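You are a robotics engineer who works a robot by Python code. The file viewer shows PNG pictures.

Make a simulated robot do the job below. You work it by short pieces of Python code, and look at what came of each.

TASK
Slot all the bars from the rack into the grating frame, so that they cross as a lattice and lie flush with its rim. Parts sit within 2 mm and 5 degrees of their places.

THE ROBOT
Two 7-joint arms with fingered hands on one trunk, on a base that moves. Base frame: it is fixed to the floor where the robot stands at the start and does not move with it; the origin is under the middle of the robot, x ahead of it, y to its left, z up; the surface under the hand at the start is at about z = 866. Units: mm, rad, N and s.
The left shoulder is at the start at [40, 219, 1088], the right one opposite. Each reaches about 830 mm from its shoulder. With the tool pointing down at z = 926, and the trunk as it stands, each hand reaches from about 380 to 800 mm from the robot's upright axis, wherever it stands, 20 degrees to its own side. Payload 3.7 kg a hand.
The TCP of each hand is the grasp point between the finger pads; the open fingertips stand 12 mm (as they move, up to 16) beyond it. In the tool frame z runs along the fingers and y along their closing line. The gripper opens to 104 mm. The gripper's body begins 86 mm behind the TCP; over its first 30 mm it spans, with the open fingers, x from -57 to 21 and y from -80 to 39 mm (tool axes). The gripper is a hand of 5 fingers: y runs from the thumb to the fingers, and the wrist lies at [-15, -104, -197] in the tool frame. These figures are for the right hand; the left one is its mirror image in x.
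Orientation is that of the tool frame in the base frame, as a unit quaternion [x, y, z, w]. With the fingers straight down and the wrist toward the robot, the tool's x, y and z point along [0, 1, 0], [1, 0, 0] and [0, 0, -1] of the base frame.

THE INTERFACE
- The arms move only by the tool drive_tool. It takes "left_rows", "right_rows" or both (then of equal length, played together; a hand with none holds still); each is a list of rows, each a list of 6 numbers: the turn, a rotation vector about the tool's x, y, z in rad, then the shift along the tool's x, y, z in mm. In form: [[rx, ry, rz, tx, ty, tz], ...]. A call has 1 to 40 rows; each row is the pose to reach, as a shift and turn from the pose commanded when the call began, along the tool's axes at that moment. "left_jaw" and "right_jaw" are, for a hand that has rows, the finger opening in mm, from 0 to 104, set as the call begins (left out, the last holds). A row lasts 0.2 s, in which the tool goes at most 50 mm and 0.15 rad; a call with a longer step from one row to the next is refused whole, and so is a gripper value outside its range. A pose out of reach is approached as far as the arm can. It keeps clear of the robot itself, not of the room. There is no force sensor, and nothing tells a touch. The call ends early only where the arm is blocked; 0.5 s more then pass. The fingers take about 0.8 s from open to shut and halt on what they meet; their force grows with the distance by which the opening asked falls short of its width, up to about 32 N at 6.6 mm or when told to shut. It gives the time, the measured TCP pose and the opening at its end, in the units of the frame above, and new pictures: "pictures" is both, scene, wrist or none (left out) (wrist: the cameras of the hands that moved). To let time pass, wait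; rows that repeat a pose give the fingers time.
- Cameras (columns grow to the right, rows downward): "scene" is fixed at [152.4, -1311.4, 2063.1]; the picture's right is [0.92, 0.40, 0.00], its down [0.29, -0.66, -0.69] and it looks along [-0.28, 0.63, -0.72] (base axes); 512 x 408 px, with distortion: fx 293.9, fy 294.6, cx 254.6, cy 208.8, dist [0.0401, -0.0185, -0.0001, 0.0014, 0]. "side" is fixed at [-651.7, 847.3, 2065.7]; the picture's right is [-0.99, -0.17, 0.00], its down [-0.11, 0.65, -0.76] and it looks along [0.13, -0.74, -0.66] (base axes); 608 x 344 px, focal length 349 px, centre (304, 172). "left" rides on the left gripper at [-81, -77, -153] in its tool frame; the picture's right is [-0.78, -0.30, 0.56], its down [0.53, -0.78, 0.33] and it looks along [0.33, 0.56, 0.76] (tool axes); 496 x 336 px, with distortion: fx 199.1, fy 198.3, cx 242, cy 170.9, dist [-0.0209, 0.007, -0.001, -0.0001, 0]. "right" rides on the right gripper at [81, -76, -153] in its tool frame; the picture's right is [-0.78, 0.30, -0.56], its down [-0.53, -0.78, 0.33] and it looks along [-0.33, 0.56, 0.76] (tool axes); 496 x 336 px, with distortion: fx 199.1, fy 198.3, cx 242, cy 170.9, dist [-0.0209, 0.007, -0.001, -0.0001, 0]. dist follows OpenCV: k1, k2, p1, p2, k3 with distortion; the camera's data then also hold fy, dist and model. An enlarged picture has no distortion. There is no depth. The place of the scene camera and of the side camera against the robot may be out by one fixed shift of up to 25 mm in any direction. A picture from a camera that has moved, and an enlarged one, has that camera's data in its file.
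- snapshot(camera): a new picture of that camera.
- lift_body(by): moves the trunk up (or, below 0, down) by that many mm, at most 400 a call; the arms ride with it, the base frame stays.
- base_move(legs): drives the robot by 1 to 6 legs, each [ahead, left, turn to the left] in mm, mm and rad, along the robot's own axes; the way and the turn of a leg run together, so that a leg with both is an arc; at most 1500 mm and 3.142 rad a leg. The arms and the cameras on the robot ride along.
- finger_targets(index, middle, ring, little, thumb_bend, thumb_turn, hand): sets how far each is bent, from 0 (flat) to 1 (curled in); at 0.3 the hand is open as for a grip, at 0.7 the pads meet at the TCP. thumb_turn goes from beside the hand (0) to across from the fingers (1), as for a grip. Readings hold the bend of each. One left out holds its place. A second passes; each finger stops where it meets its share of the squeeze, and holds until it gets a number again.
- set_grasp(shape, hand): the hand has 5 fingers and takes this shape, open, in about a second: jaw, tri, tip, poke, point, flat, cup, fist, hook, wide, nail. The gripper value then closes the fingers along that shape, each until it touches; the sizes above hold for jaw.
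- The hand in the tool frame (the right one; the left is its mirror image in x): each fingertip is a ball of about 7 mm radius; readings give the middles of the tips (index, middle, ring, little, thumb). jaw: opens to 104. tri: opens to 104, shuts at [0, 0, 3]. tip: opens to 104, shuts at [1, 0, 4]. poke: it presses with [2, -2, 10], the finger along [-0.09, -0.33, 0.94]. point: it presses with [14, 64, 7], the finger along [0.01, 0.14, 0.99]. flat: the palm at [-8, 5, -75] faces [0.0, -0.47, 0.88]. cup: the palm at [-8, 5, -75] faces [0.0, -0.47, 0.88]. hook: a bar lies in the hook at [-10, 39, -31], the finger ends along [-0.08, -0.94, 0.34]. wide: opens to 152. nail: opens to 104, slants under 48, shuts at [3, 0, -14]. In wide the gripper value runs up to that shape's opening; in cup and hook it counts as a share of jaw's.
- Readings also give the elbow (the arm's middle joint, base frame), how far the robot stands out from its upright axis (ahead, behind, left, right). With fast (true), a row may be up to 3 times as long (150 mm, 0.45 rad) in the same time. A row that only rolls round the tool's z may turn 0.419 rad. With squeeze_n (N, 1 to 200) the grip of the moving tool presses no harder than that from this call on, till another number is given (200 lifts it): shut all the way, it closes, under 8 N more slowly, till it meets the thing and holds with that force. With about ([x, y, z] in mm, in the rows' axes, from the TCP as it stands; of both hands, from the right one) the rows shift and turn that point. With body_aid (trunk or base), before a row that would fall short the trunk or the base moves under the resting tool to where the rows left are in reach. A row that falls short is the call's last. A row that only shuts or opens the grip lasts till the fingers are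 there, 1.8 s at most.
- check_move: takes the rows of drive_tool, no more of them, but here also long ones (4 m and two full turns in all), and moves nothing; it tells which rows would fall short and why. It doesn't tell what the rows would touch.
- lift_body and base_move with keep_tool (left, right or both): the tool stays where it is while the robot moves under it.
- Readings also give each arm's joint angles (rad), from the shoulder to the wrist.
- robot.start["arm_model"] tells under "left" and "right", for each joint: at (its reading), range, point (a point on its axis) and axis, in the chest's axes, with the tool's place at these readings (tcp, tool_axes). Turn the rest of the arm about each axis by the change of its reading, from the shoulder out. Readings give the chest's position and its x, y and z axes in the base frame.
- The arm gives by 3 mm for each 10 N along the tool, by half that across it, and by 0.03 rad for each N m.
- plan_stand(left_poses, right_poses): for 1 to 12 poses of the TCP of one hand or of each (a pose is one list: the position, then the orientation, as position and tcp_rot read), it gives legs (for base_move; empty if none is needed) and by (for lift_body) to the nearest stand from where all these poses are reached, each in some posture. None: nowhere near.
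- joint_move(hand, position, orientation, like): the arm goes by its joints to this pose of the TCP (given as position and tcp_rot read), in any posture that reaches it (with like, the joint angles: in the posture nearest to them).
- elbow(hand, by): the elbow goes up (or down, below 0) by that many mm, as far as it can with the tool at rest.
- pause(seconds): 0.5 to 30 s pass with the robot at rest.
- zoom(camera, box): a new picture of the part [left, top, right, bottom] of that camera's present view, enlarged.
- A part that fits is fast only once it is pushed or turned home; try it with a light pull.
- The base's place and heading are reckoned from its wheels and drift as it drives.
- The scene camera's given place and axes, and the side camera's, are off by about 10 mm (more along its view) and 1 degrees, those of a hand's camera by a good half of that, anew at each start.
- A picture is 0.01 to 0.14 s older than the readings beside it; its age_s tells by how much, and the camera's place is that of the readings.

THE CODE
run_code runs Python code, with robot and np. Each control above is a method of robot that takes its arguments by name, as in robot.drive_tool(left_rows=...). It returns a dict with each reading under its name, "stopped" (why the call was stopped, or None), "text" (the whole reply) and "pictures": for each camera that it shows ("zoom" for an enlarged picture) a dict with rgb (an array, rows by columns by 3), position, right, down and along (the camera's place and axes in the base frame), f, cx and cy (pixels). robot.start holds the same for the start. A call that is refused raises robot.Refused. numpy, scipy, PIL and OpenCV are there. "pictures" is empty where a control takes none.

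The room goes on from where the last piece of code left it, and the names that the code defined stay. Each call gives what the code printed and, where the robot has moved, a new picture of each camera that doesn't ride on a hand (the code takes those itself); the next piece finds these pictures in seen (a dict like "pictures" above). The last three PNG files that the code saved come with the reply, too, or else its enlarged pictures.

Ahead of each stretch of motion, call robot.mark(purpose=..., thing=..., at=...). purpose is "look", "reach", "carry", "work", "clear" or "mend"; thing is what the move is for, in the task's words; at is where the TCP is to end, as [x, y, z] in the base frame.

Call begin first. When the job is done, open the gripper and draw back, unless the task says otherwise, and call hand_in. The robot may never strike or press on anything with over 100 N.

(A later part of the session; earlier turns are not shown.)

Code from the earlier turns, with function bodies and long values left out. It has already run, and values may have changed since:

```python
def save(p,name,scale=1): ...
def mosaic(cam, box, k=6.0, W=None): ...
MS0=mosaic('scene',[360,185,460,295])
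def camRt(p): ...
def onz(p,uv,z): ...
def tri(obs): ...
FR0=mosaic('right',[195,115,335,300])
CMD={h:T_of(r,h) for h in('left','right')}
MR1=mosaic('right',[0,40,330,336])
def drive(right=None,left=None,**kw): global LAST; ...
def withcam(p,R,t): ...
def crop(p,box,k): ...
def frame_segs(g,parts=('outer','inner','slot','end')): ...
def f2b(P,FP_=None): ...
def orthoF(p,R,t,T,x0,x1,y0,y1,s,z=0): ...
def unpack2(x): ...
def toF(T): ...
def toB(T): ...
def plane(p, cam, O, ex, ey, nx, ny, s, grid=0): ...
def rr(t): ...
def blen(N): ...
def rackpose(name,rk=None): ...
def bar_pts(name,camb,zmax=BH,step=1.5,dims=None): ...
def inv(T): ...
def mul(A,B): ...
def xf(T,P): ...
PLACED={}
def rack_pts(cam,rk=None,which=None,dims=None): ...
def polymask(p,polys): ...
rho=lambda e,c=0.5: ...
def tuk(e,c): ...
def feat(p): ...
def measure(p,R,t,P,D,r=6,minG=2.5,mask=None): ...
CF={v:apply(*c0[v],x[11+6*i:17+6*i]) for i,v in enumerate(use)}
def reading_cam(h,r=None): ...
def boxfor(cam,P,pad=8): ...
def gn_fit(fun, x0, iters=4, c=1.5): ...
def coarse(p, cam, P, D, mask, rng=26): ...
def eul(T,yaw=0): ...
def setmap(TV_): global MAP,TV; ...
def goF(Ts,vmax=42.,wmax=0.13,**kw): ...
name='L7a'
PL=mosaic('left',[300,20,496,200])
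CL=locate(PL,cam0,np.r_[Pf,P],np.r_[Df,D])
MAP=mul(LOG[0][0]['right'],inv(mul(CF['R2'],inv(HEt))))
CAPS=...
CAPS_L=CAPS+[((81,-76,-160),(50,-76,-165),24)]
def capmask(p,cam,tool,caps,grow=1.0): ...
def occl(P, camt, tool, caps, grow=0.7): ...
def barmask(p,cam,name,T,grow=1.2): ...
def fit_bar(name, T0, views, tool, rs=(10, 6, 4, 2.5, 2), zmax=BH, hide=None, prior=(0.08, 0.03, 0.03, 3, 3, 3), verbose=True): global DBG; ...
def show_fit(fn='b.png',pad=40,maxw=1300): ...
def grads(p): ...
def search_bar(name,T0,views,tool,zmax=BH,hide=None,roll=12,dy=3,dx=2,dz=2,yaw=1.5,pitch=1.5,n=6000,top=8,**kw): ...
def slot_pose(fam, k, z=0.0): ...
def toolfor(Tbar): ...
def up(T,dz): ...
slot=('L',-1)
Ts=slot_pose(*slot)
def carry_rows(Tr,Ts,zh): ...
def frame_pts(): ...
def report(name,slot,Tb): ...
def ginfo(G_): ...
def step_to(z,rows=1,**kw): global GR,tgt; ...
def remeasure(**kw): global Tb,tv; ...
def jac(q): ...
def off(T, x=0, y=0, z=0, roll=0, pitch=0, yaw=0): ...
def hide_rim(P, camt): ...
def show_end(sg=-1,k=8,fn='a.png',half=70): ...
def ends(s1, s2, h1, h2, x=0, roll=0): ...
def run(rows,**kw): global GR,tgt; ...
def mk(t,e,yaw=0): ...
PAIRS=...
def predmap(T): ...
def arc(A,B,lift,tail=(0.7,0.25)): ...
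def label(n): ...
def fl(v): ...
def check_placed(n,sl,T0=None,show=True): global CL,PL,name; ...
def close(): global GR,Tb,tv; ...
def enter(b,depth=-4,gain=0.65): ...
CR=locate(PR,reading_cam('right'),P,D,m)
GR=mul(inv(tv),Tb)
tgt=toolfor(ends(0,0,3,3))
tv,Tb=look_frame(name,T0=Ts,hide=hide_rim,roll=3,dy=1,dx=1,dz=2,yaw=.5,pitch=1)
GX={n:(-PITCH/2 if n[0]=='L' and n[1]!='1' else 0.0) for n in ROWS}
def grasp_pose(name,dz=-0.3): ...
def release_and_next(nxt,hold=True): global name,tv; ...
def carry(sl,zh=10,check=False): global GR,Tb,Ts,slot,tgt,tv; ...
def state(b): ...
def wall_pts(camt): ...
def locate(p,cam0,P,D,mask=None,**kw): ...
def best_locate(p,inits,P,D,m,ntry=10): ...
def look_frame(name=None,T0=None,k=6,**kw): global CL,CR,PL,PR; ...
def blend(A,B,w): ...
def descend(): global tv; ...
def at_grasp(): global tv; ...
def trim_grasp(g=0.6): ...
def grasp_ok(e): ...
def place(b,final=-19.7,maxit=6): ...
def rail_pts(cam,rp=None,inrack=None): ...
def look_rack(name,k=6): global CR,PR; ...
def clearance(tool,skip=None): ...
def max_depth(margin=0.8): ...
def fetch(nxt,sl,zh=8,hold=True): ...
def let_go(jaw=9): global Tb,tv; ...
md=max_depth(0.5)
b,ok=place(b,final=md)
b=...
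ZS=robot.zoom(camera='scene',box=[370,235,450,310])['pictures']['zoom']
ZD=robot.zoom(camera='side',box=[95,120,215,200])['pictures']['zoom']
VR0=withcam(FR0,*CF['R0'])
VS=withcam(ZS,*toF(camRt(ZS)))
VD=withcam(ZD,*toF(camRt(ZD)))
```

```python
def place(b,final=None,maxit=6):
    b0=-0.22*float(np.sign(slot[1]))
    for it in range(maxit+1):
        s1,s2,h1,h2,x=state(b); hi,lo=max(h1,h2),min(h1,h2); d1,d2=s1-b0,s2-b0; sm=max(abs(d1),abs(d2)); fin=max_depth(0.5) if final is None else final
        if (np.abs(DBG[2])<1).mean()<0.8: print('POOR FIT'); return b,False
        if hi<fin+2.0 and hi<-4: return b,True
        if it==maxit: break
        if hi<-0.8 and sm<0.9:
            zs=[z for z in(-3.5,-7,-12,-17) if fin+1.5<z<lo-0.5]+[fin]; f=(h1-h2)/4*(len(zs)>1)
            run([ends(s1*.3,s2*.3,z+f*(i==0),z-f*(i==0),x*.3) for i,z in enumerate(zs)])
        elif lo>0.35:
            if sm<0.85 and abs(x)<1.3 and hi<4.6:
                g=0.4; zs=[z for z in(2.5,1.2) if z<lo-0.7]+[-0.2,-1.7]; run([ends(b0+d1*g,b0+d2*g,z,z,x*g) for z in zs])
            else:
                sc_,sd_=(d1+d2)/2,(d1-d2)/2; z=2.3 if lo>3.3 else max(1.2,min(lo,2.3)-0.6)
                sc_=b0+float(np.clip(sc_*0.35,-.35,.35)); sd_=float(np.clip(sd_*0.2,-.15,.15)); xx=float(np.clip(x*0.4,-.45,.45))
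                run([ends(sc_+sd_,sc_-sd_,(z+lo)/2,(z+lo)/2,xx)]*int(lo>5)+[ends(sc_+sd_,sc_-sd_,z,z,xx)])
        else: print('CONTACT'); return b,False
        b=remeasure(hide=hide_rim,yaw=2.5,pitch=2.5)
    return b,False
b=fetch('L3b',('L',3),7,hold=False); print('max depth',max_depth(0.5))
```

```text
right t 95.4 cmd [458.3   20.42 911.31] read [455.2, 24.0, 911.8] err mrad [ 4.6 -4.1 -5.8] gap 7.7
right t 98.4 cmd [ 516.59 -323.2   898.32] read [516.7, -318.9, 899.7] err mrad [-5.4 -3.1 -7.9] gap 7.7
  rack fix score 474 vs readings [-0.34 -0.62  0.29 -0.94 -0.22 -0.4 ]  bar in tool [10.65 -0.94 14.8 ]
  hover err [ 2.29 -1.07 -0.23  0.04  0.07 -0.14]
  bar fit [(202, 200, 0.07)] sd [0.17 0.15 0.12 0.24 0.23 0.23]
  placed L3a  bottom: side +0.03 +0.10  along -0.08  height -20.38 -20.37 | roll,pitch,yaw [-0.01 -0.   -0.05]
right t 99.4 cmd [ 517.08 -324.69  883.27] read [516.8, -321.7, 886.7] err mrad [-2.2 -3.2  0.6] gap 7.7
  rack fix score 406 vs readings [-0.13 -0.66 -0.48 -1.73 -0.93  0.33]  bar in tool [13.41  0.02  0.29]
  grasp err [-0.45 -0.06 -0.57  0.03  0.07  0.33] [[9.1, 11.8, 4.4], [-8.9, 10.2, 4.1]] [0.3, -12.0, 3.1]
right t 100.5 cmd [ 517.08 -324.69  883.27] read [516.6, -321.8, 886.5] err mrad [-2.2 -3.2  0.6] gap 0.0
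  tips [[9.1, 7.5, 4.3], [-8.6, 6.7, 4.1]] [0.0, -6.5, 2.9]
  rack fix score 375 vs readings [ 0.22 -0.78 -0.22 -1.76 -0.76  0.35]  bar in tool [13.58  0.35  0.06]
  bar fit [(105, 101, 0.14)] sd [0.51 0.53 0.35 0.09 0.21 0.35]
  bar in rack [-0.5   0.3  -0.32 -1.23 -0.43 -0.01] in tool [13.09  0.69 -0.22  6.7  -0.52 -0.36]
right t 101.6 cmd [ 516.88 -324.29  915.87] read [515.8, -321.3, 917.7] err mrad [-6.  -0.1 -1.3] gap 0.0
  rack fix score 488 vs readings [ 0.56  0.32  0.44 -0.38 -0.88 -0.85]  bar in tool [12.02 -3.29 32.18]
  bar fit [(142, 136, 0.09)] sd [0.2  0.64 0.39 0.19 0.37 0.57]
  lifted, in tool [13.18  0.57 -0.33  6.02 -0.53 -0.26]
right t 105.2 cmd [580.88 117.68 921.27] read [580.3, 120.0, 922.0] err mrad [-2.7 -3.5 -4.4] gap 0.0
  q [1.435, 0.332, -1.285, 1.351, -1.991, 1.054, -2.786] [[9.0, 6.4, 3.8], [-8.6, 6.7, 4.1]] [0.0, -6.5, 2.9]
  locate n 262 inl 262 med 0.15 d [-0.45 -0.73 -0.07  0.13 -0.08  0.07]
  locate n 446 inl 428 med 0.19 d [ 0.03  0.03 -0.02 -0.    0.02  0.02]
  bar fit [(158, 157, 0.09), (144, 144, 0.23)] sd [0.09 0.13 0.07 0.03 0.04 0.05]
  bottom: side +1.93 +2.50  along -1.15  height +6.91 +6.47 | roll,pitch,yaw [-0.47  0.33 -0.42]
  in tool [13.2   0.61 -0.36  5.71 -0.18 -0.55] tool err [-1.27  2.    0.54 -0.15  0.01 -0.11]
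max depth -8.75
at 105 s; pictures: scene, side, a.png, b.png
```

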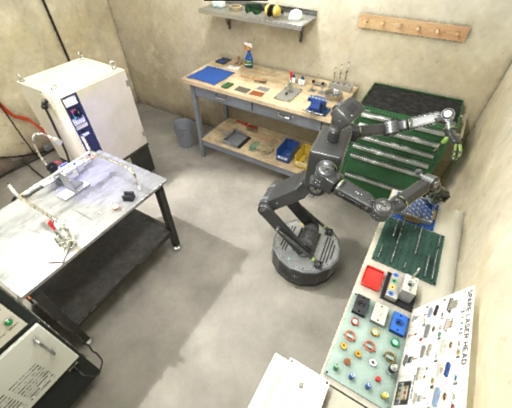

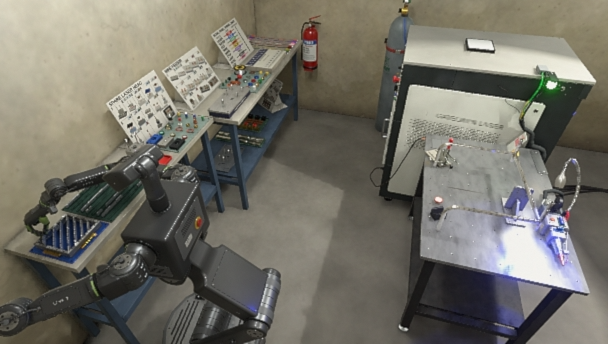

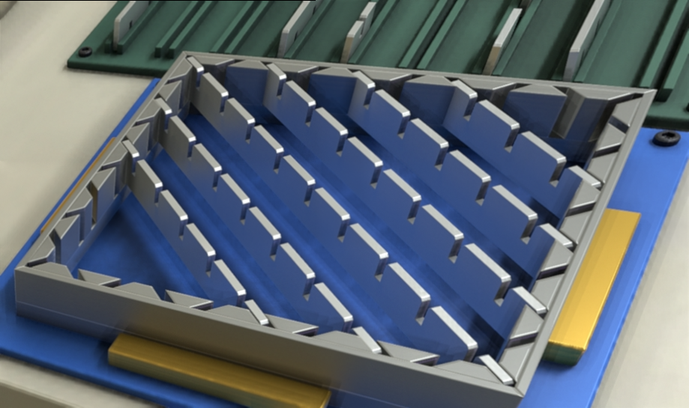

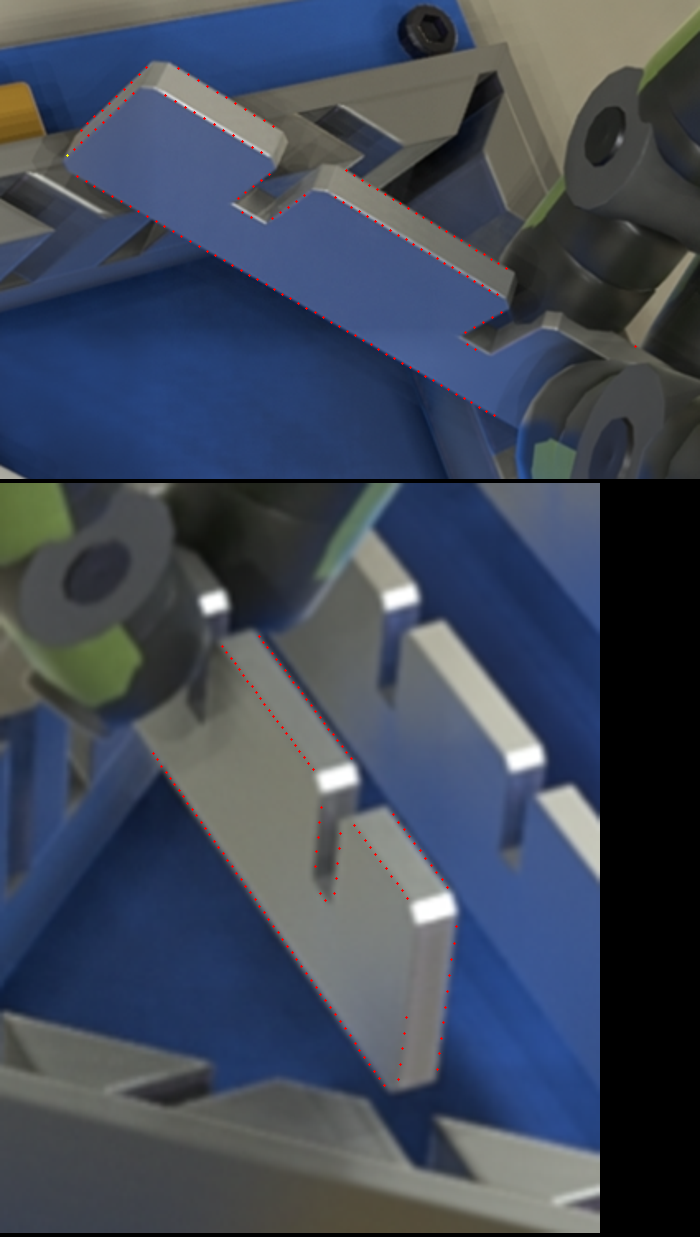

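```python
b,ok=place(b); print(ok)
if ok: b=let_go()
```

```text
right t 105.9 cmd [578.77 117.09 916.98] read [576.9, 119.4, 919.6] err mrad [-1.  -4.8  1.6] gap 0.0
  q [1.435, 0.333, -1.292, 1.368, -2.004, 1.068, -2.759] [[9.0, 6.4, 3.8], [-8.6, 6.7, 4.1]] [0.0, -6.5, 2.9]
  locate n 256 inl 253 med 0.17 d [-0.   -0.02  0.    0.    0.    0.  ]
  locate n 446 inl 428 med 0.21 d [ 0. -0.  0.  0.  0. -0.]
  bar fit [(158, 157, 0.11), (149, 147, 0.13)] sd [0.09 0.12 0.07 0.03 0.03 0.05]
  bottom: side -1.32 -1.44  along +1.02  height +4.12 +4.16 | roll,pitch,yaw [ 0.15 -0.03  0.09]
  in tool [13.22  0.59 -0.39  5.65 -0.17 -0.55] tool err [ 1.45 -1.31 -1.95  0.2  -0.05  0.17]
right t 106.5 cmd [579.76 117.1  915.12] read [579.4, 118.3, 917.7] err mrad [ 3.5 -6.3  1.9] gap 0.0
  q [1.433, 0.333, -1.293, 1.363, -2.004, 1.063, -2.765] [[9.0, 6.4, 3.8], [-8.6, 6.7, 4.1]] [0.0, -6.5, 2.9]
  locate n 255 inl 253 med 0.17 d [ 0.16  0.18  0.02 -0.04  0.03 -0.01]
  locate n 438 inl 420 med 0.2 d [-0.01  0.    0.   -0.   -0.   -0.  ]
  bar fit [(158, 158, 0.12), (149, 147, 0.32)] sd [0.09 0.13 0.07 0.03 0.04 0.06]
  bottom: side -0.99 -1.12  along -0.43  height +1.93 +1.90 | roll,pitch,yaw [0.2  0.02 0.1 ]
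  in tool [13.19  0.58 -0.33  5.68 -0.14 -0.54] tool err [-0.82 -0.45  0.27  0.17 -0.02  0.08]
right t 107.1 cmd [579.98 117.61 914.51] read [578.5, 119.0, 915.2] err mrad [-0.9 -8.3 -7.6] gap 0.0
  q [1.428, 0.333, -1.293, 1.365, -2.005, 1.052, -2.773] [[9.0, 6.4, 3.8], [-8.6, 6.7, 4.1]] [0.0, -6.5, 2.9]
  locate n 253 inl 250 med 0.17 d [ 0.22  0.25  0.04 -0.05  0.04 -0.02]
  locate n 429 inl 409 med 0.2 d [ 0. -0. -0.  0.  0. -0.]
  bar fit [(152, 147, 0.11), (147, 145, 0.2)] sd [0.09 0.13 0.07 0.03 0.04 0.05]
  bottom: side -0.31 +0.28  along +0.12  height +0.30 +0.55 | roll,pitch,yaw [-0.2  -0.19 -0.43]
  in tool [13.21  0.55 -0.42  5.66 -0.18 -0.55] tool err [ 0.33  0.48  0.98 -0.18 -0.1  -0.46]
CONTACT
False
at 107 s; pictures: scene, side, b.png
```

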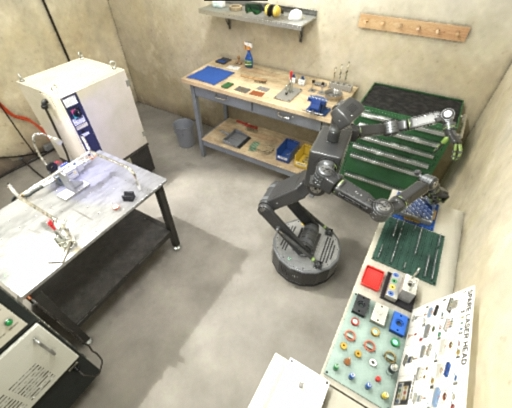

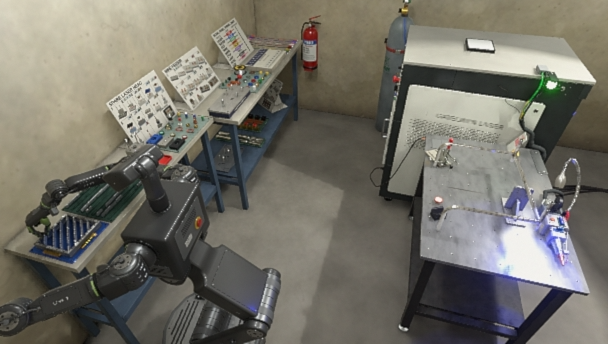

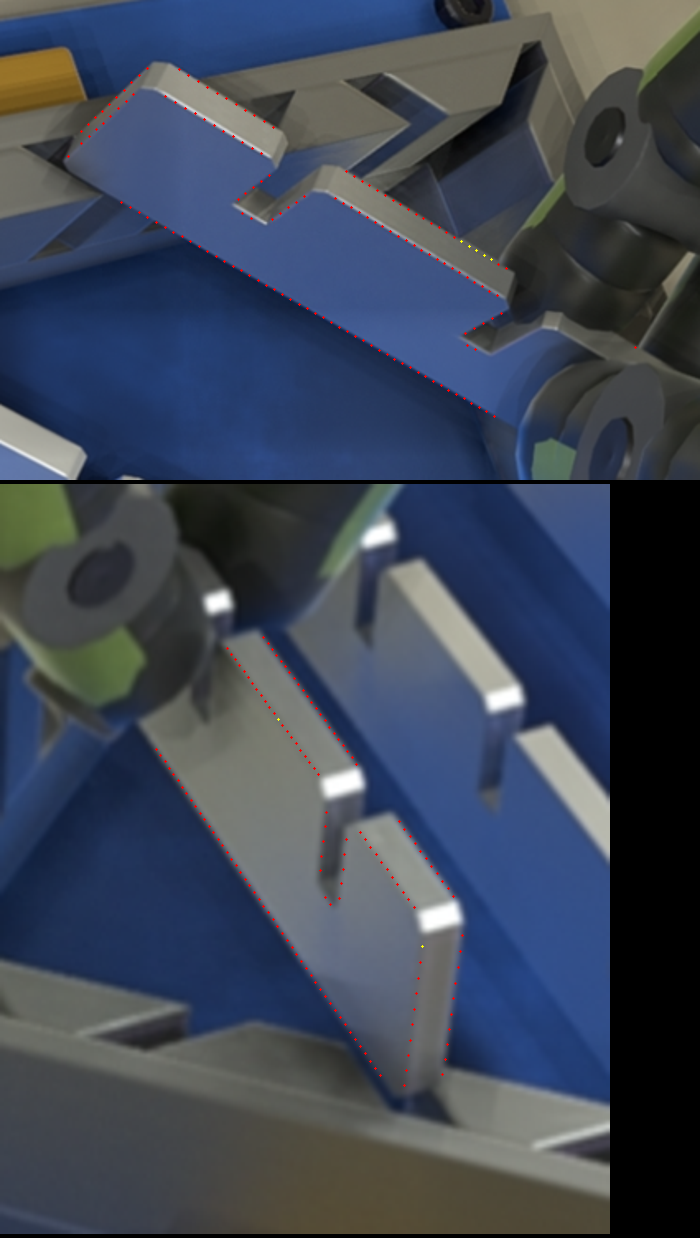

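```python
def run(rows,mix=0.0,**kw):
    global GR,tgt
    GR=mul(inv(tv),Tb); setmap(tv); tgt=toolfor(rows[-1]); C_=[mul(MAP,toolfor(T)) for T in rows]
    if mix: C_=[blend(c,predmap(toolfor(T)),mix) for c,T in zip(C_,rows)]
    r=drive(right=C_,**kw); print('  q',r['right_joint angles'],r['right_fingertips'][:2],r['right_fingertips'][4]); return r
def place(b,final=None,maxit=6):
    b0=-0.22*float(np.sign(slot[1]))
    for it in range(maxit+1):
        s1,s2,h1,h2,x=state(b); hi,lo=max(h1,h2),min(h1,h2); d1,d2=s1-b0,s2-b0; sm=max(abs(d1),abs(d2)); fin=max_depth(0.5) if final is None else final
        if (np.abs(DBG[2])<1).mean()<0.8: print('POOR FIT'); return b,False
        if hi<fin+2.0 and hi<-4: return b,True
        if it==maxit: break
        if hi<-0.8 and sm<0.9:
            zs=[z for z in(-3.5,-7,-12,-17) if fin+1.5<z<lo-0.5]+[fin]; f=(h1-h2)/4*(len(zs)>1)
            run([ends(s1*.3,s2*.3,z+f*(i==0),z-f*(i==0),x*.3) for i,z in enumerate(zs)])
        elif lo>0.15:
            if sm<0.85 and abs(x)<1.3 and hi<4.6:
                g=0.4; zs=[z for z in(2.5,1.2) if z<lo-0.7]+[-0.2,-1.7]; run([ends(b0+d1*g,b0+d2*g,z,z,x*g) for z in zs])
            elif (hi+lo)/2>4.6:
                z=2.6; run([ends(b0,b0,(hi+lo)/4+z/2,(hi+lo)/4+z/2),ends(b0,b0,z,z)],mix=0.55); PAIRS.append(None)
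            else:
                sc_,sd_=(d1+d2)/2,(d1-d2)/2; z=max(1.5,min(lo,2.6)-0.5)
                sc_=b0+float(np.clip(sc_*0.35,-.35,.35)); sd_=float(np.clip(sd_*0.2,-.15,.15)); xx=float(np.clip(x*0.4,-.45,.45))
                run([ends(sc_+sd_,sc_-sd_,z,z,xx)])
        else: print('CONTACT'); return b,False
        if PAIRS[-1] is None: PAIRS.pop(); rec=True
        else: rec=False
        b=remeasure(hide=hide_rim,yaw=2.5,pitch=2.5)
        if rec: PAIRS.append((CMD['right'],tv))
    return b,False
b,ok=place(b); print(ok)
if ok: b=let_go()
```

```text
right t 108.0 cmd [579.96 117.46 912.34] read [578.0, 119.0, 915.2] err mrad [-4.6 -2.5 -3. ] gap 0.0
  q [1.422, 0.335, -1.293, 1.368, -2.011, 1.051, -2.758] [[9.0, 6.4, 3.8], [-8.6, 6.7, 4.1]] [0.0, -6.5, 2.9]
  locate n 242 inl 240 med 0.17 d [-0.03 -0.07 -0.01  0.01 -0.01  0.01]
  locate n 426 inl 408 med 0.19 d [ 0.03 -0.03 -0.01  0.01  0.01 -0.01]
  bar fit [(153, 152, 0.12), (138, 133, 0.19)] sd [0.1  0.14 0.08 0.03 0.04 0.05]
  bottom: side -0.22 -0.38  along +0.62  height -1.06 -1.47 | roll,pitch,yaw [-0.21  0.31  0.12]
  in tool [13.18  0.59 -0.29  5.64 -0.16 -0.54] tool err [ 0.5  -0.31 -0.52 -0.19  0.26  0.3 ]
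right t 108.8 cmd [580.36 117.41 904.93] read [579.4, 119.1, 907.9] err mrad [ 3.5 -5.4  0.5] gap 0.0
  q [1.417, 0.33, -1.304, 1.36, -2.016, 1.051, -2.761] [[9.0, 6.4, 3.8], [-8.6, 6.7, 4.1]] [0.0, -6.5, 2.9]
  locate n 186 inl 185 med 0.14 d [ 0.36  0.53  0.17 -0.07  0.07 -0.06]
  locate n 414 inl 396 med 0.19 d [ 0.    0.02  0.   -0.01 -0.    0.01]
  bar fit [(145, 144, 0.11), (118, 111, 0.14)] sd [0.1  0.15 0.08 0.04 0.04 0.06]
  bottom: side -0.26 -0.34  along +0.31  height -8.60 -8.53 | roll,pitch,yaw [-0.85 -0.06  0.06]
  in tool [13.22  0.5  -0.45  4.28 -0.14 -0.58] tool err [ 0.1  -0.4  -0.09  0.51 -0.08  0.05]
True
right t 110.1 cmd [580.36 117.41 904.93] read [579.4, 118.8, 908.1] err mrad [ 3.5 -5.4  0.5] gap 8.2
  bar fit [(136, 135, 0.11), (96, 96, 0.11)] sd [0.1  0.16 0.08 0.05 0.03 0.05]
  share 0.97  bottom: side -0.22 -0.22  along -0.20  height -20.19 -19.97 | roll,pitch,yaw [-0.37 -0.16  0.  ]
at 110 s; pictures: scene, side, b.png
```

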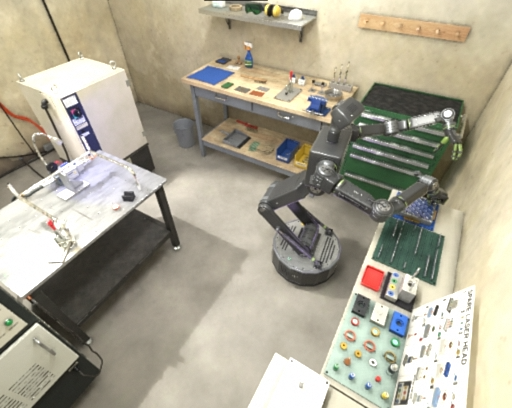

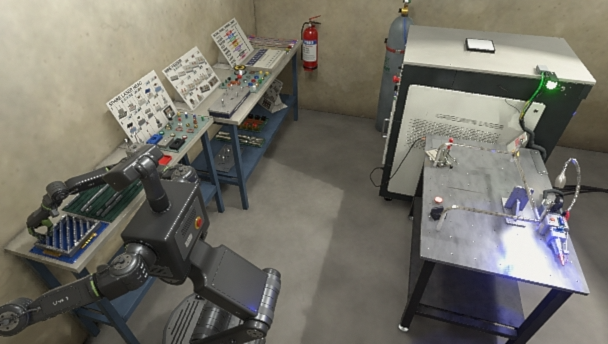

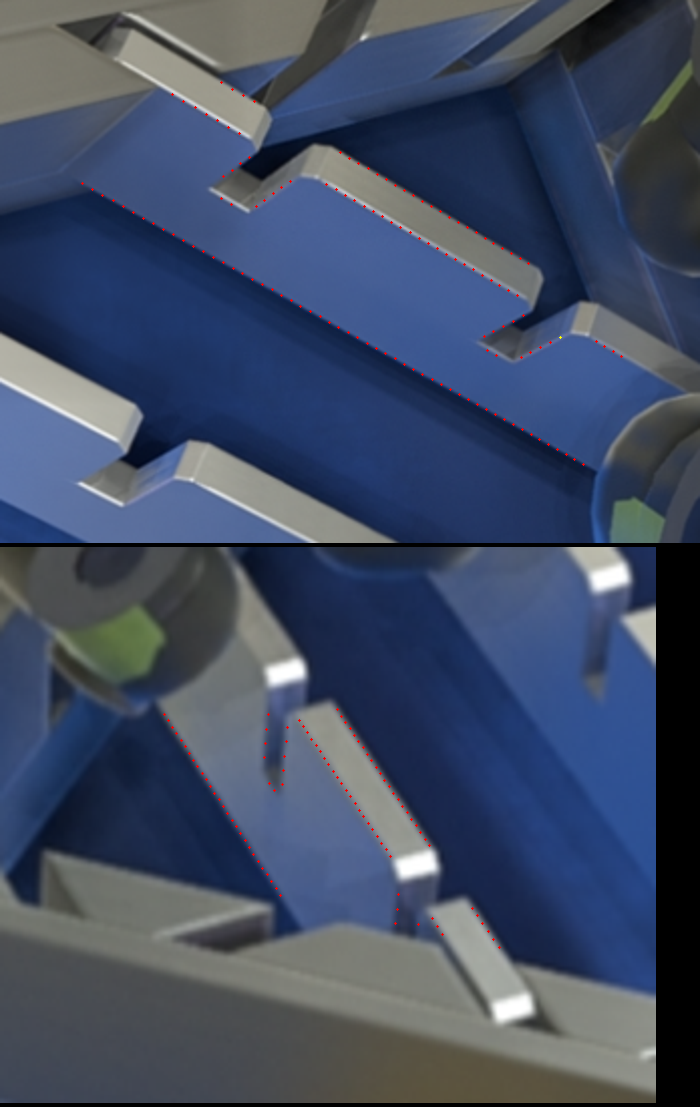

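```python
PLACED[name]=(slot,Tb); GX['L1a']=GX['L1b']=-4.8; SQ=8
prev=(name,slot); release_and_next('L1b',False); check_placed(*prev); e=descend()
```

```text
right t 111.0 cmd [580.36 117.41 910.79] read [578.0, 119.2, 912.8] err mrad [ 3.5 -5.4  0.5] gap 8.8
right t 114.8 cmd [ 543.69 -345.39  898.1 ] read [541.0, -343.4, 900.5] err mrad [-3.9 -1.4 -4.5] gap 8.8
  rack fix score 367 vs readings [ 1.74 -1.02 -0.25 -1.24 -0.33 -0.  ]  bar in tool [ 5.22  0.23 14.61]
  hover err [-0.43 -2.28 -0.05 -0.    0.06  0.04]
  bar fit [(169, 167, 0.08)] sd [0.21 0.31 0.13 0.34 0.16 0.35]
  placed L3b  bottom: side +0.00 -0.04  along +0.01  height -19.61 -19.70 | roll,pitch,yaw [-0.1   0.06  0.04]
right t 115.7 cmd [ 545.05 -345.26  883.27] read [544.2, -342.4, 885.1] err mrad [-3.9 -0.8 -3.9] gap 8.8
  rack fix score 337 vs readings [-1.21 -1.39  0.52 -1.39 -1.28 -0.  ]  bar in tool [ 4.46  0.26 -0.93]
  grasp err [ 0.34 -0.21  0.64 -0.02  0.11  0.02] [[8.5, 11.6, 4.3], [-9.4, 11.7, 4.6]] [0.4, -12.2, 2.8]
at 116 s; pictures: scene, side, a.png, b.png
```

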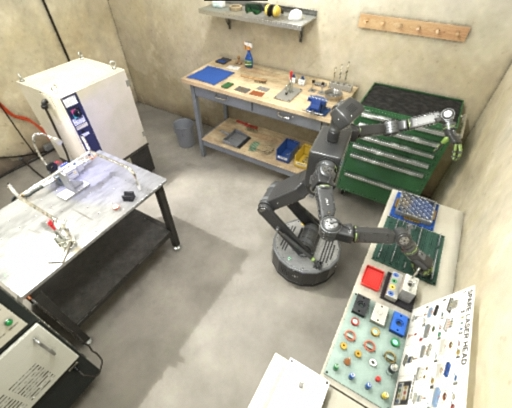

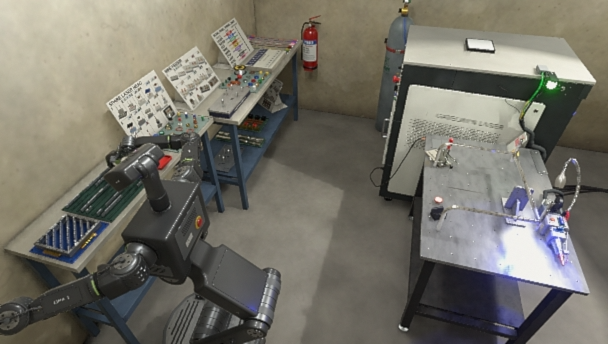

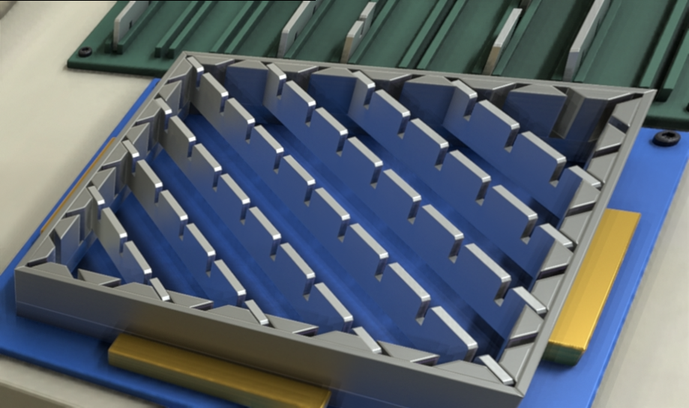

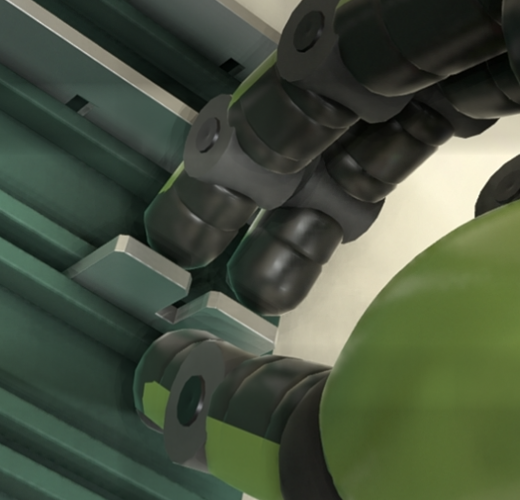

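```python
close(); crop(PR,(880,700,1400,1200),1).save('a.png'); b=carry(('L',4),6.5,check=True); print(max_depth(0.5))
```

```text
right t 116.6 cmd [ 545.05 -345.26  883.27] read [543.9, -342.5, 885.0] err mrad [-1.1 -1.  -3.9] gap 0.0
  tips [[9.0, 6.7, 3.5], [-8.7, 7.0, 4.6]] [0.5, -7.2, 2.7]
  rack fix score 322 vs readings [-1.15 -1.51  0.47 -1.29 -1.34 -0.11]  bar in tool [ 4.56  0.52 -0.91]
  bar fit [(25, 24, 0.1)] sd [2.   1.07 0.95 0.96 1.63 2.11]
  bar in rack [ 1.5   0.9   0.25  0.09  0.31 -0.04] in tool [ 6.06  1.38 -0.54  8.05  0.23 -0.03]
right t 117.7 cmd [ 544.05 -346.78  916.54] read [543.1, -343.6, 920.4] err mrad [-2.3  4.6 -3.8] gap 0.0
  rack fix score 384 vs readings [ 1.63  1.48  0.36 -0.92 -0.36 -1.23]  bar in tool [ 5.8  -4.55 33.64]
  bar fit [(48, 44, 0.09)] sd [0.58 0.62 0.63 1.02 1.48 2.17]
  lifted, in tool [ 4.03  1.47 -0.85  7.48  0.52 -0.68]
right t 121.8 cmd [594.18 140.36 920.36] read [592.2, 143.6, 922.6] err mrad [-6.  -5.5 -4.5] gap 0.0
  q [1.442, 0.26, -1.299, 1.283, -2.035, 1.023, -2.766] [[8.2, 6.7, 3.4], [-8.7, 7.0, 4.6]] [0.5, -7.2, 2.7]
  locate n 181 inl 180 med 0.17 d [-0.45 -0.47 -0.16  0.07 -0.08  0.05]
  locate n 399 inl 381 med 0.19 d [ 0.2   0.07 -0.13  0.09  0.09  0.14]
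  bar fit [(51, 51, 0.17), (48, 48, 0.11)] sd [0.17 0.48 0.36 0.1  0.08 0.1 ]
  bottom: side -0.40 +0.75  along +0.75  height +7.96 +7.61 | roll,pitch,yaw [-2.48  0.84 -2.55]
  in tool [ 3.93  0.59 -1.6   5.14  1.52 -3.05] tool err [ 0.51  0.38 -0.59 -0.15  0.03 -0.11]
-7.25
at 122 s; pictures: scene, side, a.png, b.png
```

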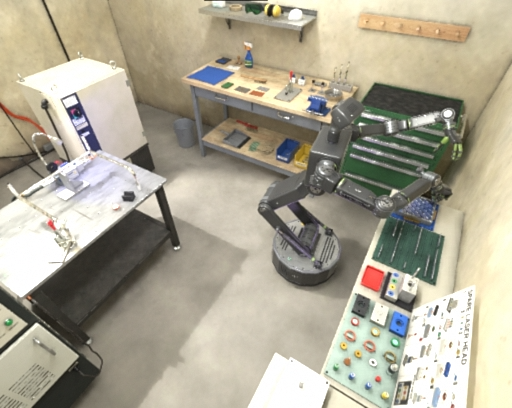

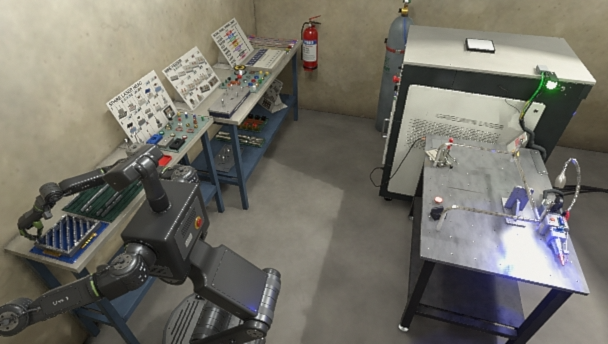

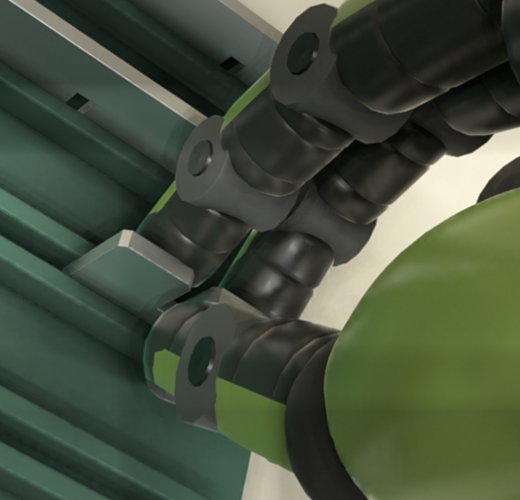

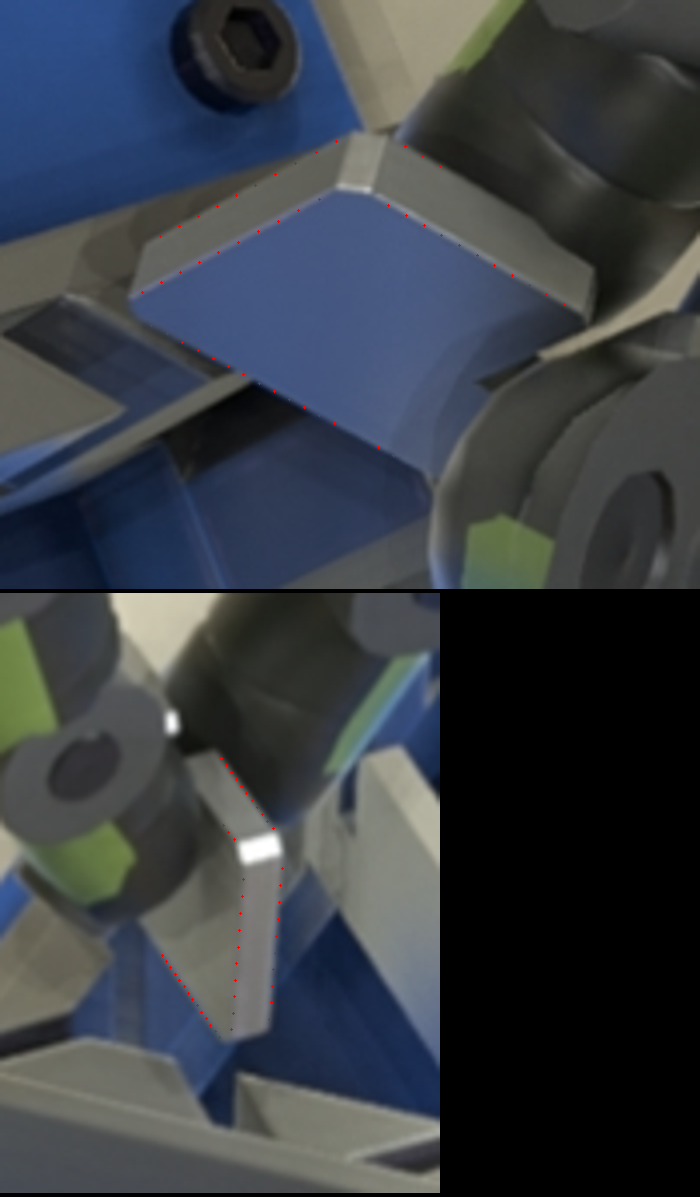

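```python
def occl(P,camt,tool,caps,grow=0.5):
    Pt=xf(inv(tool),P); c=xf(inv(tool),camt); out=np.zeros(len(P),bool); d=Pt-c; L=np.linalg.norm(d,axis=1); d=d/L[:,None]
    for a,b_,r in caps:
        for u in np.linspace(0,1,8):
            q=np.array(a)*(1-u)+np.array(b_)*u-c; s=np.clip(d@q,0,L-7); out|=np.linalg.norm(q-s[:,None]*d,axis=1)<r+grow-(1.0 if r<10 else 0)
    return out
Tb=fit_bar(name,Tb,[(PR,CR,CAPS),(PL,CL,CAPS_L)],tv,rs=(3,2.5,2),prior=(.2,.1,.1,3,3,3)); b=report(name,slot,Tb); print(ginfo(mul(inv(tv),Tb))); show_fit('a.png',maxw=700)
b,ok=place(b); print(ok)
if ok: b=let_go()
```

```text
bar fit [(65, 62, 0.13), (63, 58, 0.12)] sd [0.15 0.42 0.27 0.08 0.06 0.08]
  bottom: side -0.40 +0.75  along +0.76  height +7.97 +7.58 | roll,pitch,yaw [-2.48  0.93 -2.53]
[ 3.92  0.58 -1.59  5.13  1.6  -3.03]
right t 122.6 cmd [594.57 140.41 915.53] read [592.8, 142.4, 917.3] err mrad [ 1.8 -2.  -0.6] gap 0.0
  q [1.459, 0.229, -1.321, 1.251, -2.051, 1.073, -2.719] [[8.5, 7.2, 4.3], [-8.7, 7.0, 4.6]] [0.5, -7.2, 2.7]
  locate n 169 inl 164 med 0.16 d [-0.14  0.07 -0.08 -0.02 -0.02  0.02]
  locate n 386 inl 368 med 0.21 d [-0.1  -0.03  0.07 -0.05 -0.04 -0.07]
  bar fit [(64, 61, 0.15), (66, 57, 0.28)] sd [0.15 0.4  0.25 0.08 0.06 0.08]
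  bottom: side -0.69 -1.39  along +0.88  height +2.76 +2.83 | roll,pitch,yaw [ 0.48 -0.16  1.57]
  in tool [ 4.14  0.82 -1.58  5.33  1.15 -1.62] tool err [ 0.67 -0.94 -0.28  0.3   0.2   0.16]
right t 123.2 cmd [595.31 140.24 914.81] read [593.7, 143.6, 916.2] err mrad [ 1.4 -1.3 -3.9] gap 0.0
  q [1.454, 0.232, -1.314, 1.244, -2.032, 1.056, -2.758] [[8.5, 7.2, 4.3], [-8.7, 7.0, 4.6]] [0.5, -7.2, 2.7]
  locate n 168 inl 167 med 0.19 d [-0.06  0.26 -0.08 -0.06 -0.    0.01]
  locate n 378 inl 359 med 0.19 d [ 0.02  0.01 -0.01  0.01  0.01  0.01]
  bar fit [(65, 61, 0.18), (65, 61, 0.16)] sd [0.16 0.39 0.23 0.08 0.05 0.08]
  bottom: side +0.12 +0.15  along +1.08  height +2.26 +2.15 | roll,pitch,yaw [ 0.1   0.26 -0.07]
  in tool [ 4.04  0.9  -1.45  5.35  1.39 -1.8 ] tool err [ 0.75  0.6  -0.18  0.08  0.05 -0.19]
right t 123.9 cmd [595.46 139.66 910.93] read [591.7, 141.3, 912.6] err mrad [-1.2 -5.7 -4.6] gap 0.0
  q [1.447, 0.239, -1.321, 1.26, -2.049, 1.049, -2.747] [[8.5, 7.2, 4.3], [-8.7, 7.0, 4.6]] [0.5, -7.2, 2.7]
  locate n 161 inl 160 med 0.18 d [-0.01 -0.17  0.07  0.04 -0.   -0.  ]
  locate n 372 inl 352 med 0.2 d [-0.01 -0.01  0.01 -0.   -0.   -0.01]
  bar fit [(60, 58, 0.12), (54, 48, 0.19)] sd [0.18 0.45 0.28 0.08 0.06 0.09]
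  bottom: side -0.78 -0.93  along -0.07  height -1.73 -1.68 | roll,pitch,yaw [-0.86 -0.1   0.35]
  in tool [ 4.08  0.8  -1.5   4.65  1.54 -1.33] tool err [-0.55 -0.95 -0.04 -0.16 -0.25 -0.1 ]
right t 124.6 cmd [596.14 140.25 905.39] read [594.2, 142.2, 906.5] err mrad [-0.9 -3.8 -1.9] gap 0.0
  q [1.443, 0.227, -1.325, 1.234, -2.035, 1.049, -2.765] [[8.5, 7.2, 4.3], [-8.7, 7.0, 4.6]] [0.5, -7.2, 2.7]
  locate n 153 inl 151 med 0.18 d [-0.17 -0.11 -0.06  0.01 -0.03  0.02]
  locate n 365 inl 347 med 0.18 d [-0.04 -0.02  0.04 -0.02 -0.02 -0.03]
  bar fit [(52, 50, 0.13), (43, 38, 0.11)] sd [0.22 0.59 0.28 0.09 0.06 0.11]
  bottom: side +0.23 +0.07  along -0.50  height -7.62 -7.67 | roll,pitch,yaw [0.45 0.11 0.37]
  in tool [ 4.03  0.89 -1.26  5.07  1.51 -1.29] tool err [-0.43  0.44  0.22  0.04  0.12  0.23]
True
right t 125.6 cmd [596.14 140.25 905.39] read [594.1, 141.9, 906.3] err mrad [-0.9 -3.8 -1.9] gap 7.6
  bar fit [(35, 29, 0.05), (4, 4, 0.04)] sd [0.27 1.25 0.53 0.2  0.12 0.24]
  share 1.40  bottom: side +0.05 +0.17  along -0.77  height -20.12 -19.69 | roll,pitch,yaw [ 0.78 -0.96 -0.26]
at 126 s; pictures: scene, side, a.png, b.png
```

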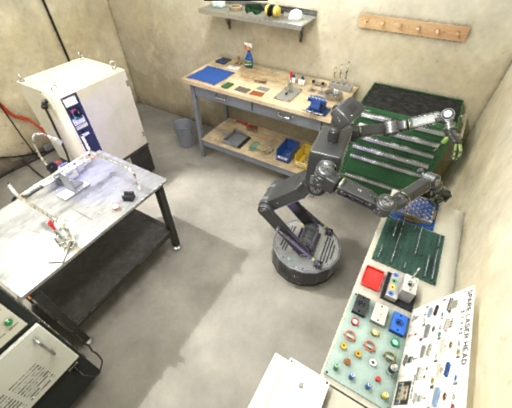

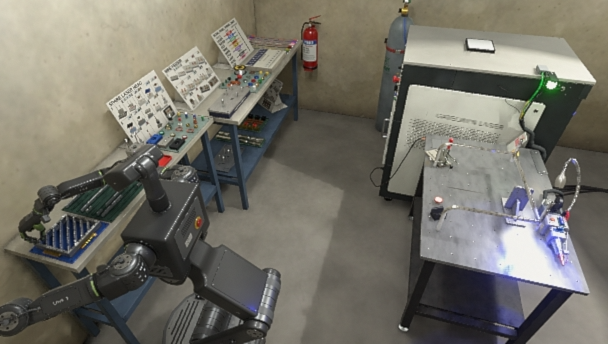

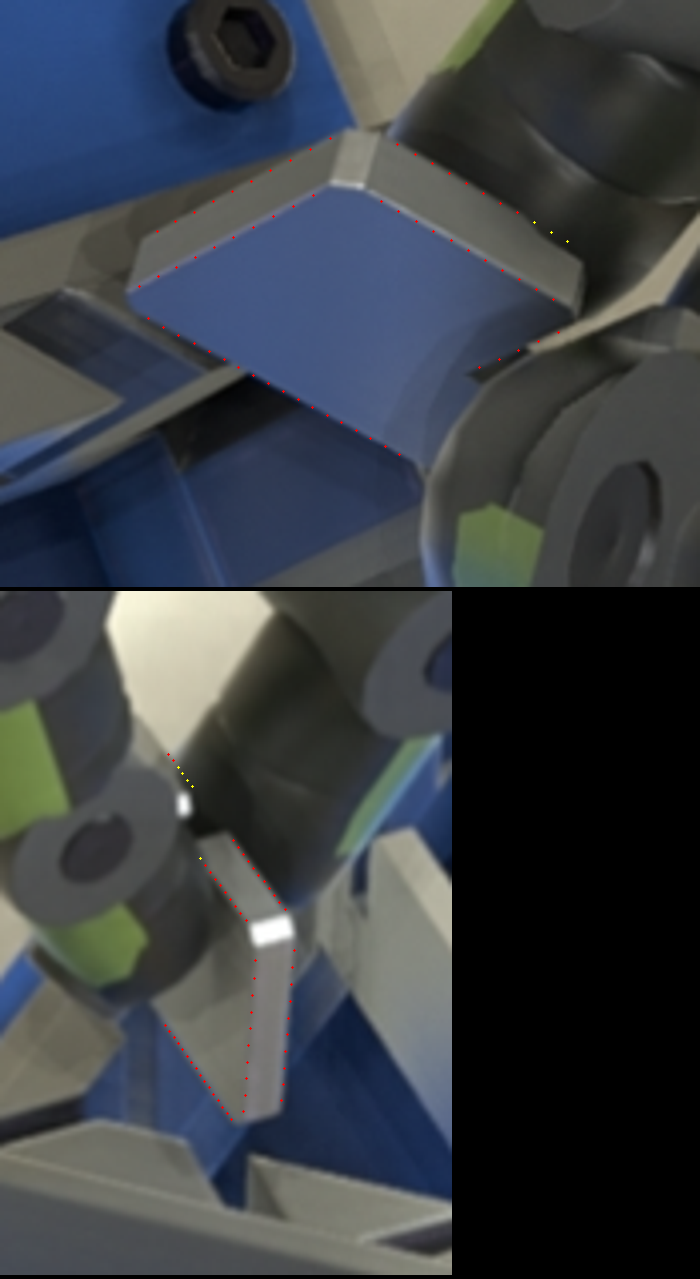

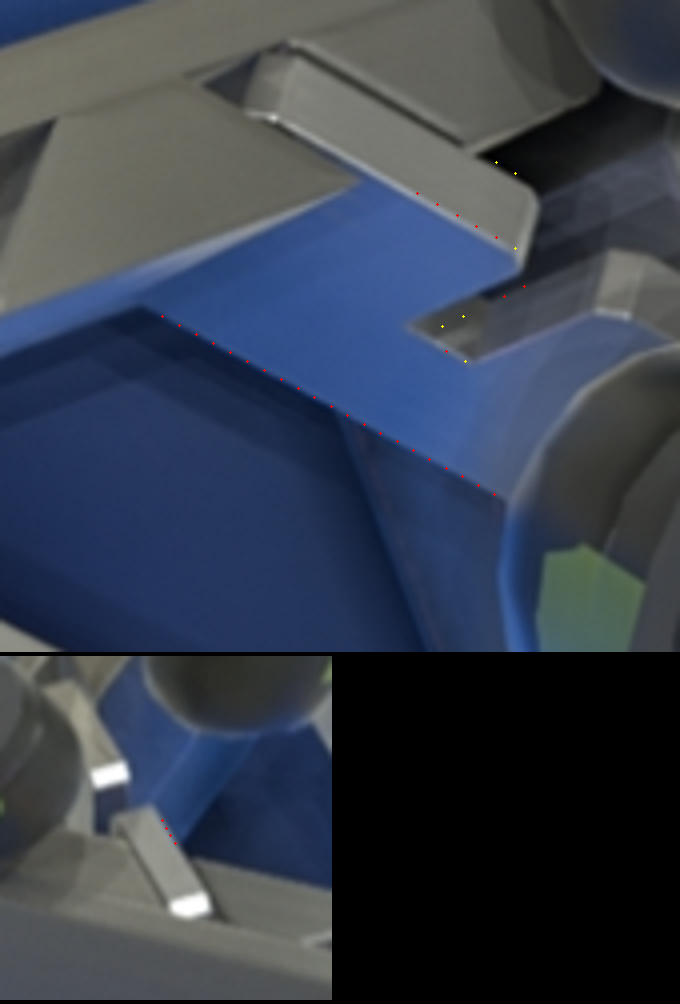

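```python
PLACED[name]=(slot,Ts)
import inspect
B0=0.38
def place(b,final=None,maxit=6):
    b0=-B0*float(np.sign(slot[1]))
    for it in range(maxit+1):
        s1,s2,h1,h2,x=state(b); hi,lo=max(h1,h2),min(h1,h2); d1,d2=s1-b0,s2-b0; sm=max(abs(d1),abs(d2)); fin=max_depth(0.5) if final is None else final; rec=False
        if (np.abs(DBG[2])<1).mean()<0.8: print('POOR FIT'); return b,False
        if hi<fin+2.0 and hi<-4: return b,True
        if it==maxit: break
        if hi<-0.8 and sm<0.9:
            zs=[z for z in(-3.5,-7,-12,-17) if fin+1.5<z<lo-0.5]+[fin]; f=(h1-h2)/4*(len(zs)>1)
            run([ends(s1*.3,s2*.3,z+f*(i==0),z-f*(i==0),x*.3) for i,z in enumerate(zs)])
        elif lo>0.15:
            if sm<(0.95 if b0 else 0.7) and abs(x)<1.3 and hi<4.6:
                g=0.4; zs=[z for z in(2.5,1.2) if z<lo-0.7]+[-0.2,-1.7]; run([ends(b0+d1*g,b0+d2*g,z,z,x*g) for z in zs])
            elif (hi+lo)/2>4.6:
                z=2.6; run([ends(b0,b0,(hi+lo)/4+z/2,(hi+lo)/4+z/2),ends(b0,b0,z,z)],mix=0.45); rec=True
            else:
                sc_,sd_=(d1+d2)/2,(d1-d2)/2; z=max(1.5,min(lo,2.6)-0.5)
                sc_=b0+float(np.clip(sc_*0.35,-.35,.35)); sd_=float(np.clip(sd_*0.2,-.15,.15)); xx=float(np.clip(x*0.4,-.45,.45))
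                run([ends(sc_+sd_,sc_-sd_,z,z,xx)])
        else: print('CONTACT'); return b,False
        b=remeasure(hide=hide_rim,yaw=2.5,pitch=2.5)
        if rec: PAIRS.append((CMD['right'],tv))
    return b,False
def close():
    global tv,Tb,GR
    r=drive(right=[CMD['right']],right_jaw=0,squeeze_n=SQ); print('  tips',r['right_fingertips'][:2],r['right_fingertips'][4])
    tv=look_rack(name); kw=dict(prior=(.05,.01,.005,.3,1,.3)) if name[1]=='1' else {}
    Tb=search_bar(name,rackpose(name),[(PR,CR,CAPS)],tv,zmax=12.5,roll=7,dy=2,dx=1.5 if name[1]!='1' else .4,dz=1 if name[1]!='1' else .3,yaw=0.5,pitch=1,**kw); GR=mul(inv(tv),Tb)
    print('  bar in rack',ginfo(mul(inv(rackpose(name)),Tb)),'in tool',ginfo(GR))
prev=(name,slot); release_and_next('L1a',False); save(mosaic('left',[290,70,470,190]),'a.png',0.7); e=descend()
if grasp_ok(e) and abs(e[0])<1.3: close(); b=carry(('L',-4),6.5,check=True)
```

```text
right t 126.5 cmd [596.14 140.25 911.56] read [594.9, 142.2, 913.2] err mrad [-0.9 -3.8 -1.9] gap 8.6
right t 128.7 cmd [517.77 -73.85 898.69] read [516.1, -73.7, 901.6] err mrad [ 0.8  0.5 -5.3] gap 9.1
  rack fix score 180 vs readings [-6.95 -1.53 -1.14  1.11 -2.45 -1.4 ]  bar in tool [ 5.54 -0.46 15.73]
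  hover err [-0.72 -1.5  -1.18  0.33 -0.09  0.03]
right t 129.5 cmd [518.75 -73.55 883.18] read [516.2, -71.1, 886.8] err mrad [-4.6  0.3 -6.3] gap 9.1
  rack fix score 158 vs readings [-8.73 -0.7  -0.31  1.03 -2.45 -2.05]  bar in tool [3.75 1.58 0.6 ]
  grasp err [ 1.05 -1.53 -0.89  0.09  0.06  0.02] [[9.7, 12.2, 4.4], [-9.0, 10.6, 3.4]] [0.0, -11.6, 3.4]
right t 130.4 cmd [518.75 -73.55 883.18] read [516.4, -71.3, 887.2] err mrad [-4.6  0.1 -3.5] gap 0.1
  tips [[9.1, 6.8, 4.6], [-7.6, 7.2, 4.1]] [-0.1, -8.3, 2.8]
  rack fix score 169 vs readings [-9.19 -0.75 -0.77  1.1  -2.64 -2.31]  bar in tool [3.9  1.29 1.25]
  bar fit [(47, 47, 0.13)] sd [1.09 0.49 0.26 0.14 0.18 0.27]
  bar in rack [ 0.07 -0.86 -0.11 -3.93 -0.25  0.07] in tool [ 3.97  0.46  1.02  3.96 -0.3  -0.02]
right t 131.5 cmd [519.49 -73.78 916.1 ] read [518.2, -71.4, 918.5] err mrad [-6.5 -4.  -2.9] gap 0.1
  rack fix score 178 vs readings [-8.99 -1.22 -2.96  1.18 -1.   -1.34]  bar in tool [ 4.04 -3.05 33.76]
  bar fit [(63, 60, 0.08)] sd [0.31 0.49 0.49 0.47 0.7  1.12]
  lifted, in tool [ 4.45  0.52 -0.46  5.64  0.53  0.98]
right t 133.6 cmd [432.27  12.19 921.13] read [429.6, 14.2, 921.8] err mrad [-3.6  2.5 -3.3] gap 0.1
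  q [1.384, 0.853, -1.276, 2.122, -2.011, 1.133, -2.531] [[9.1, 6.8, 4.6], [-8.7, 5.9, 5.3]] [0.4, -6.9, 3.5]
  locate n 324 inl 319 med 0.18 d [ 0.2   0.06  0.12 -0.01  0.07 -0.01]
  locate n 498 inl 487 med 0.19 d [-0.    0.01 -0.01 -0.    0.    0.  ]
  bar fit [(64, 62, 0.15), (67, 63, 0.21)] sd [0.16 0.25 0.23 0.05 0.06 0.05]
  bottom: side -0.48 -0.43  along +1.39  height +6.47 +6.25 | roll,pitch,yaw [-0.29  0.49 -0.11]
  in tool [ 4.56  0.44 -0.62  5.5   0.72  1.  ] tool err [ 1.12 -0.46  0.27 -0.16  0.3  -0.09]
at 134 s; pictures: scene, side, a.png, b.png
```

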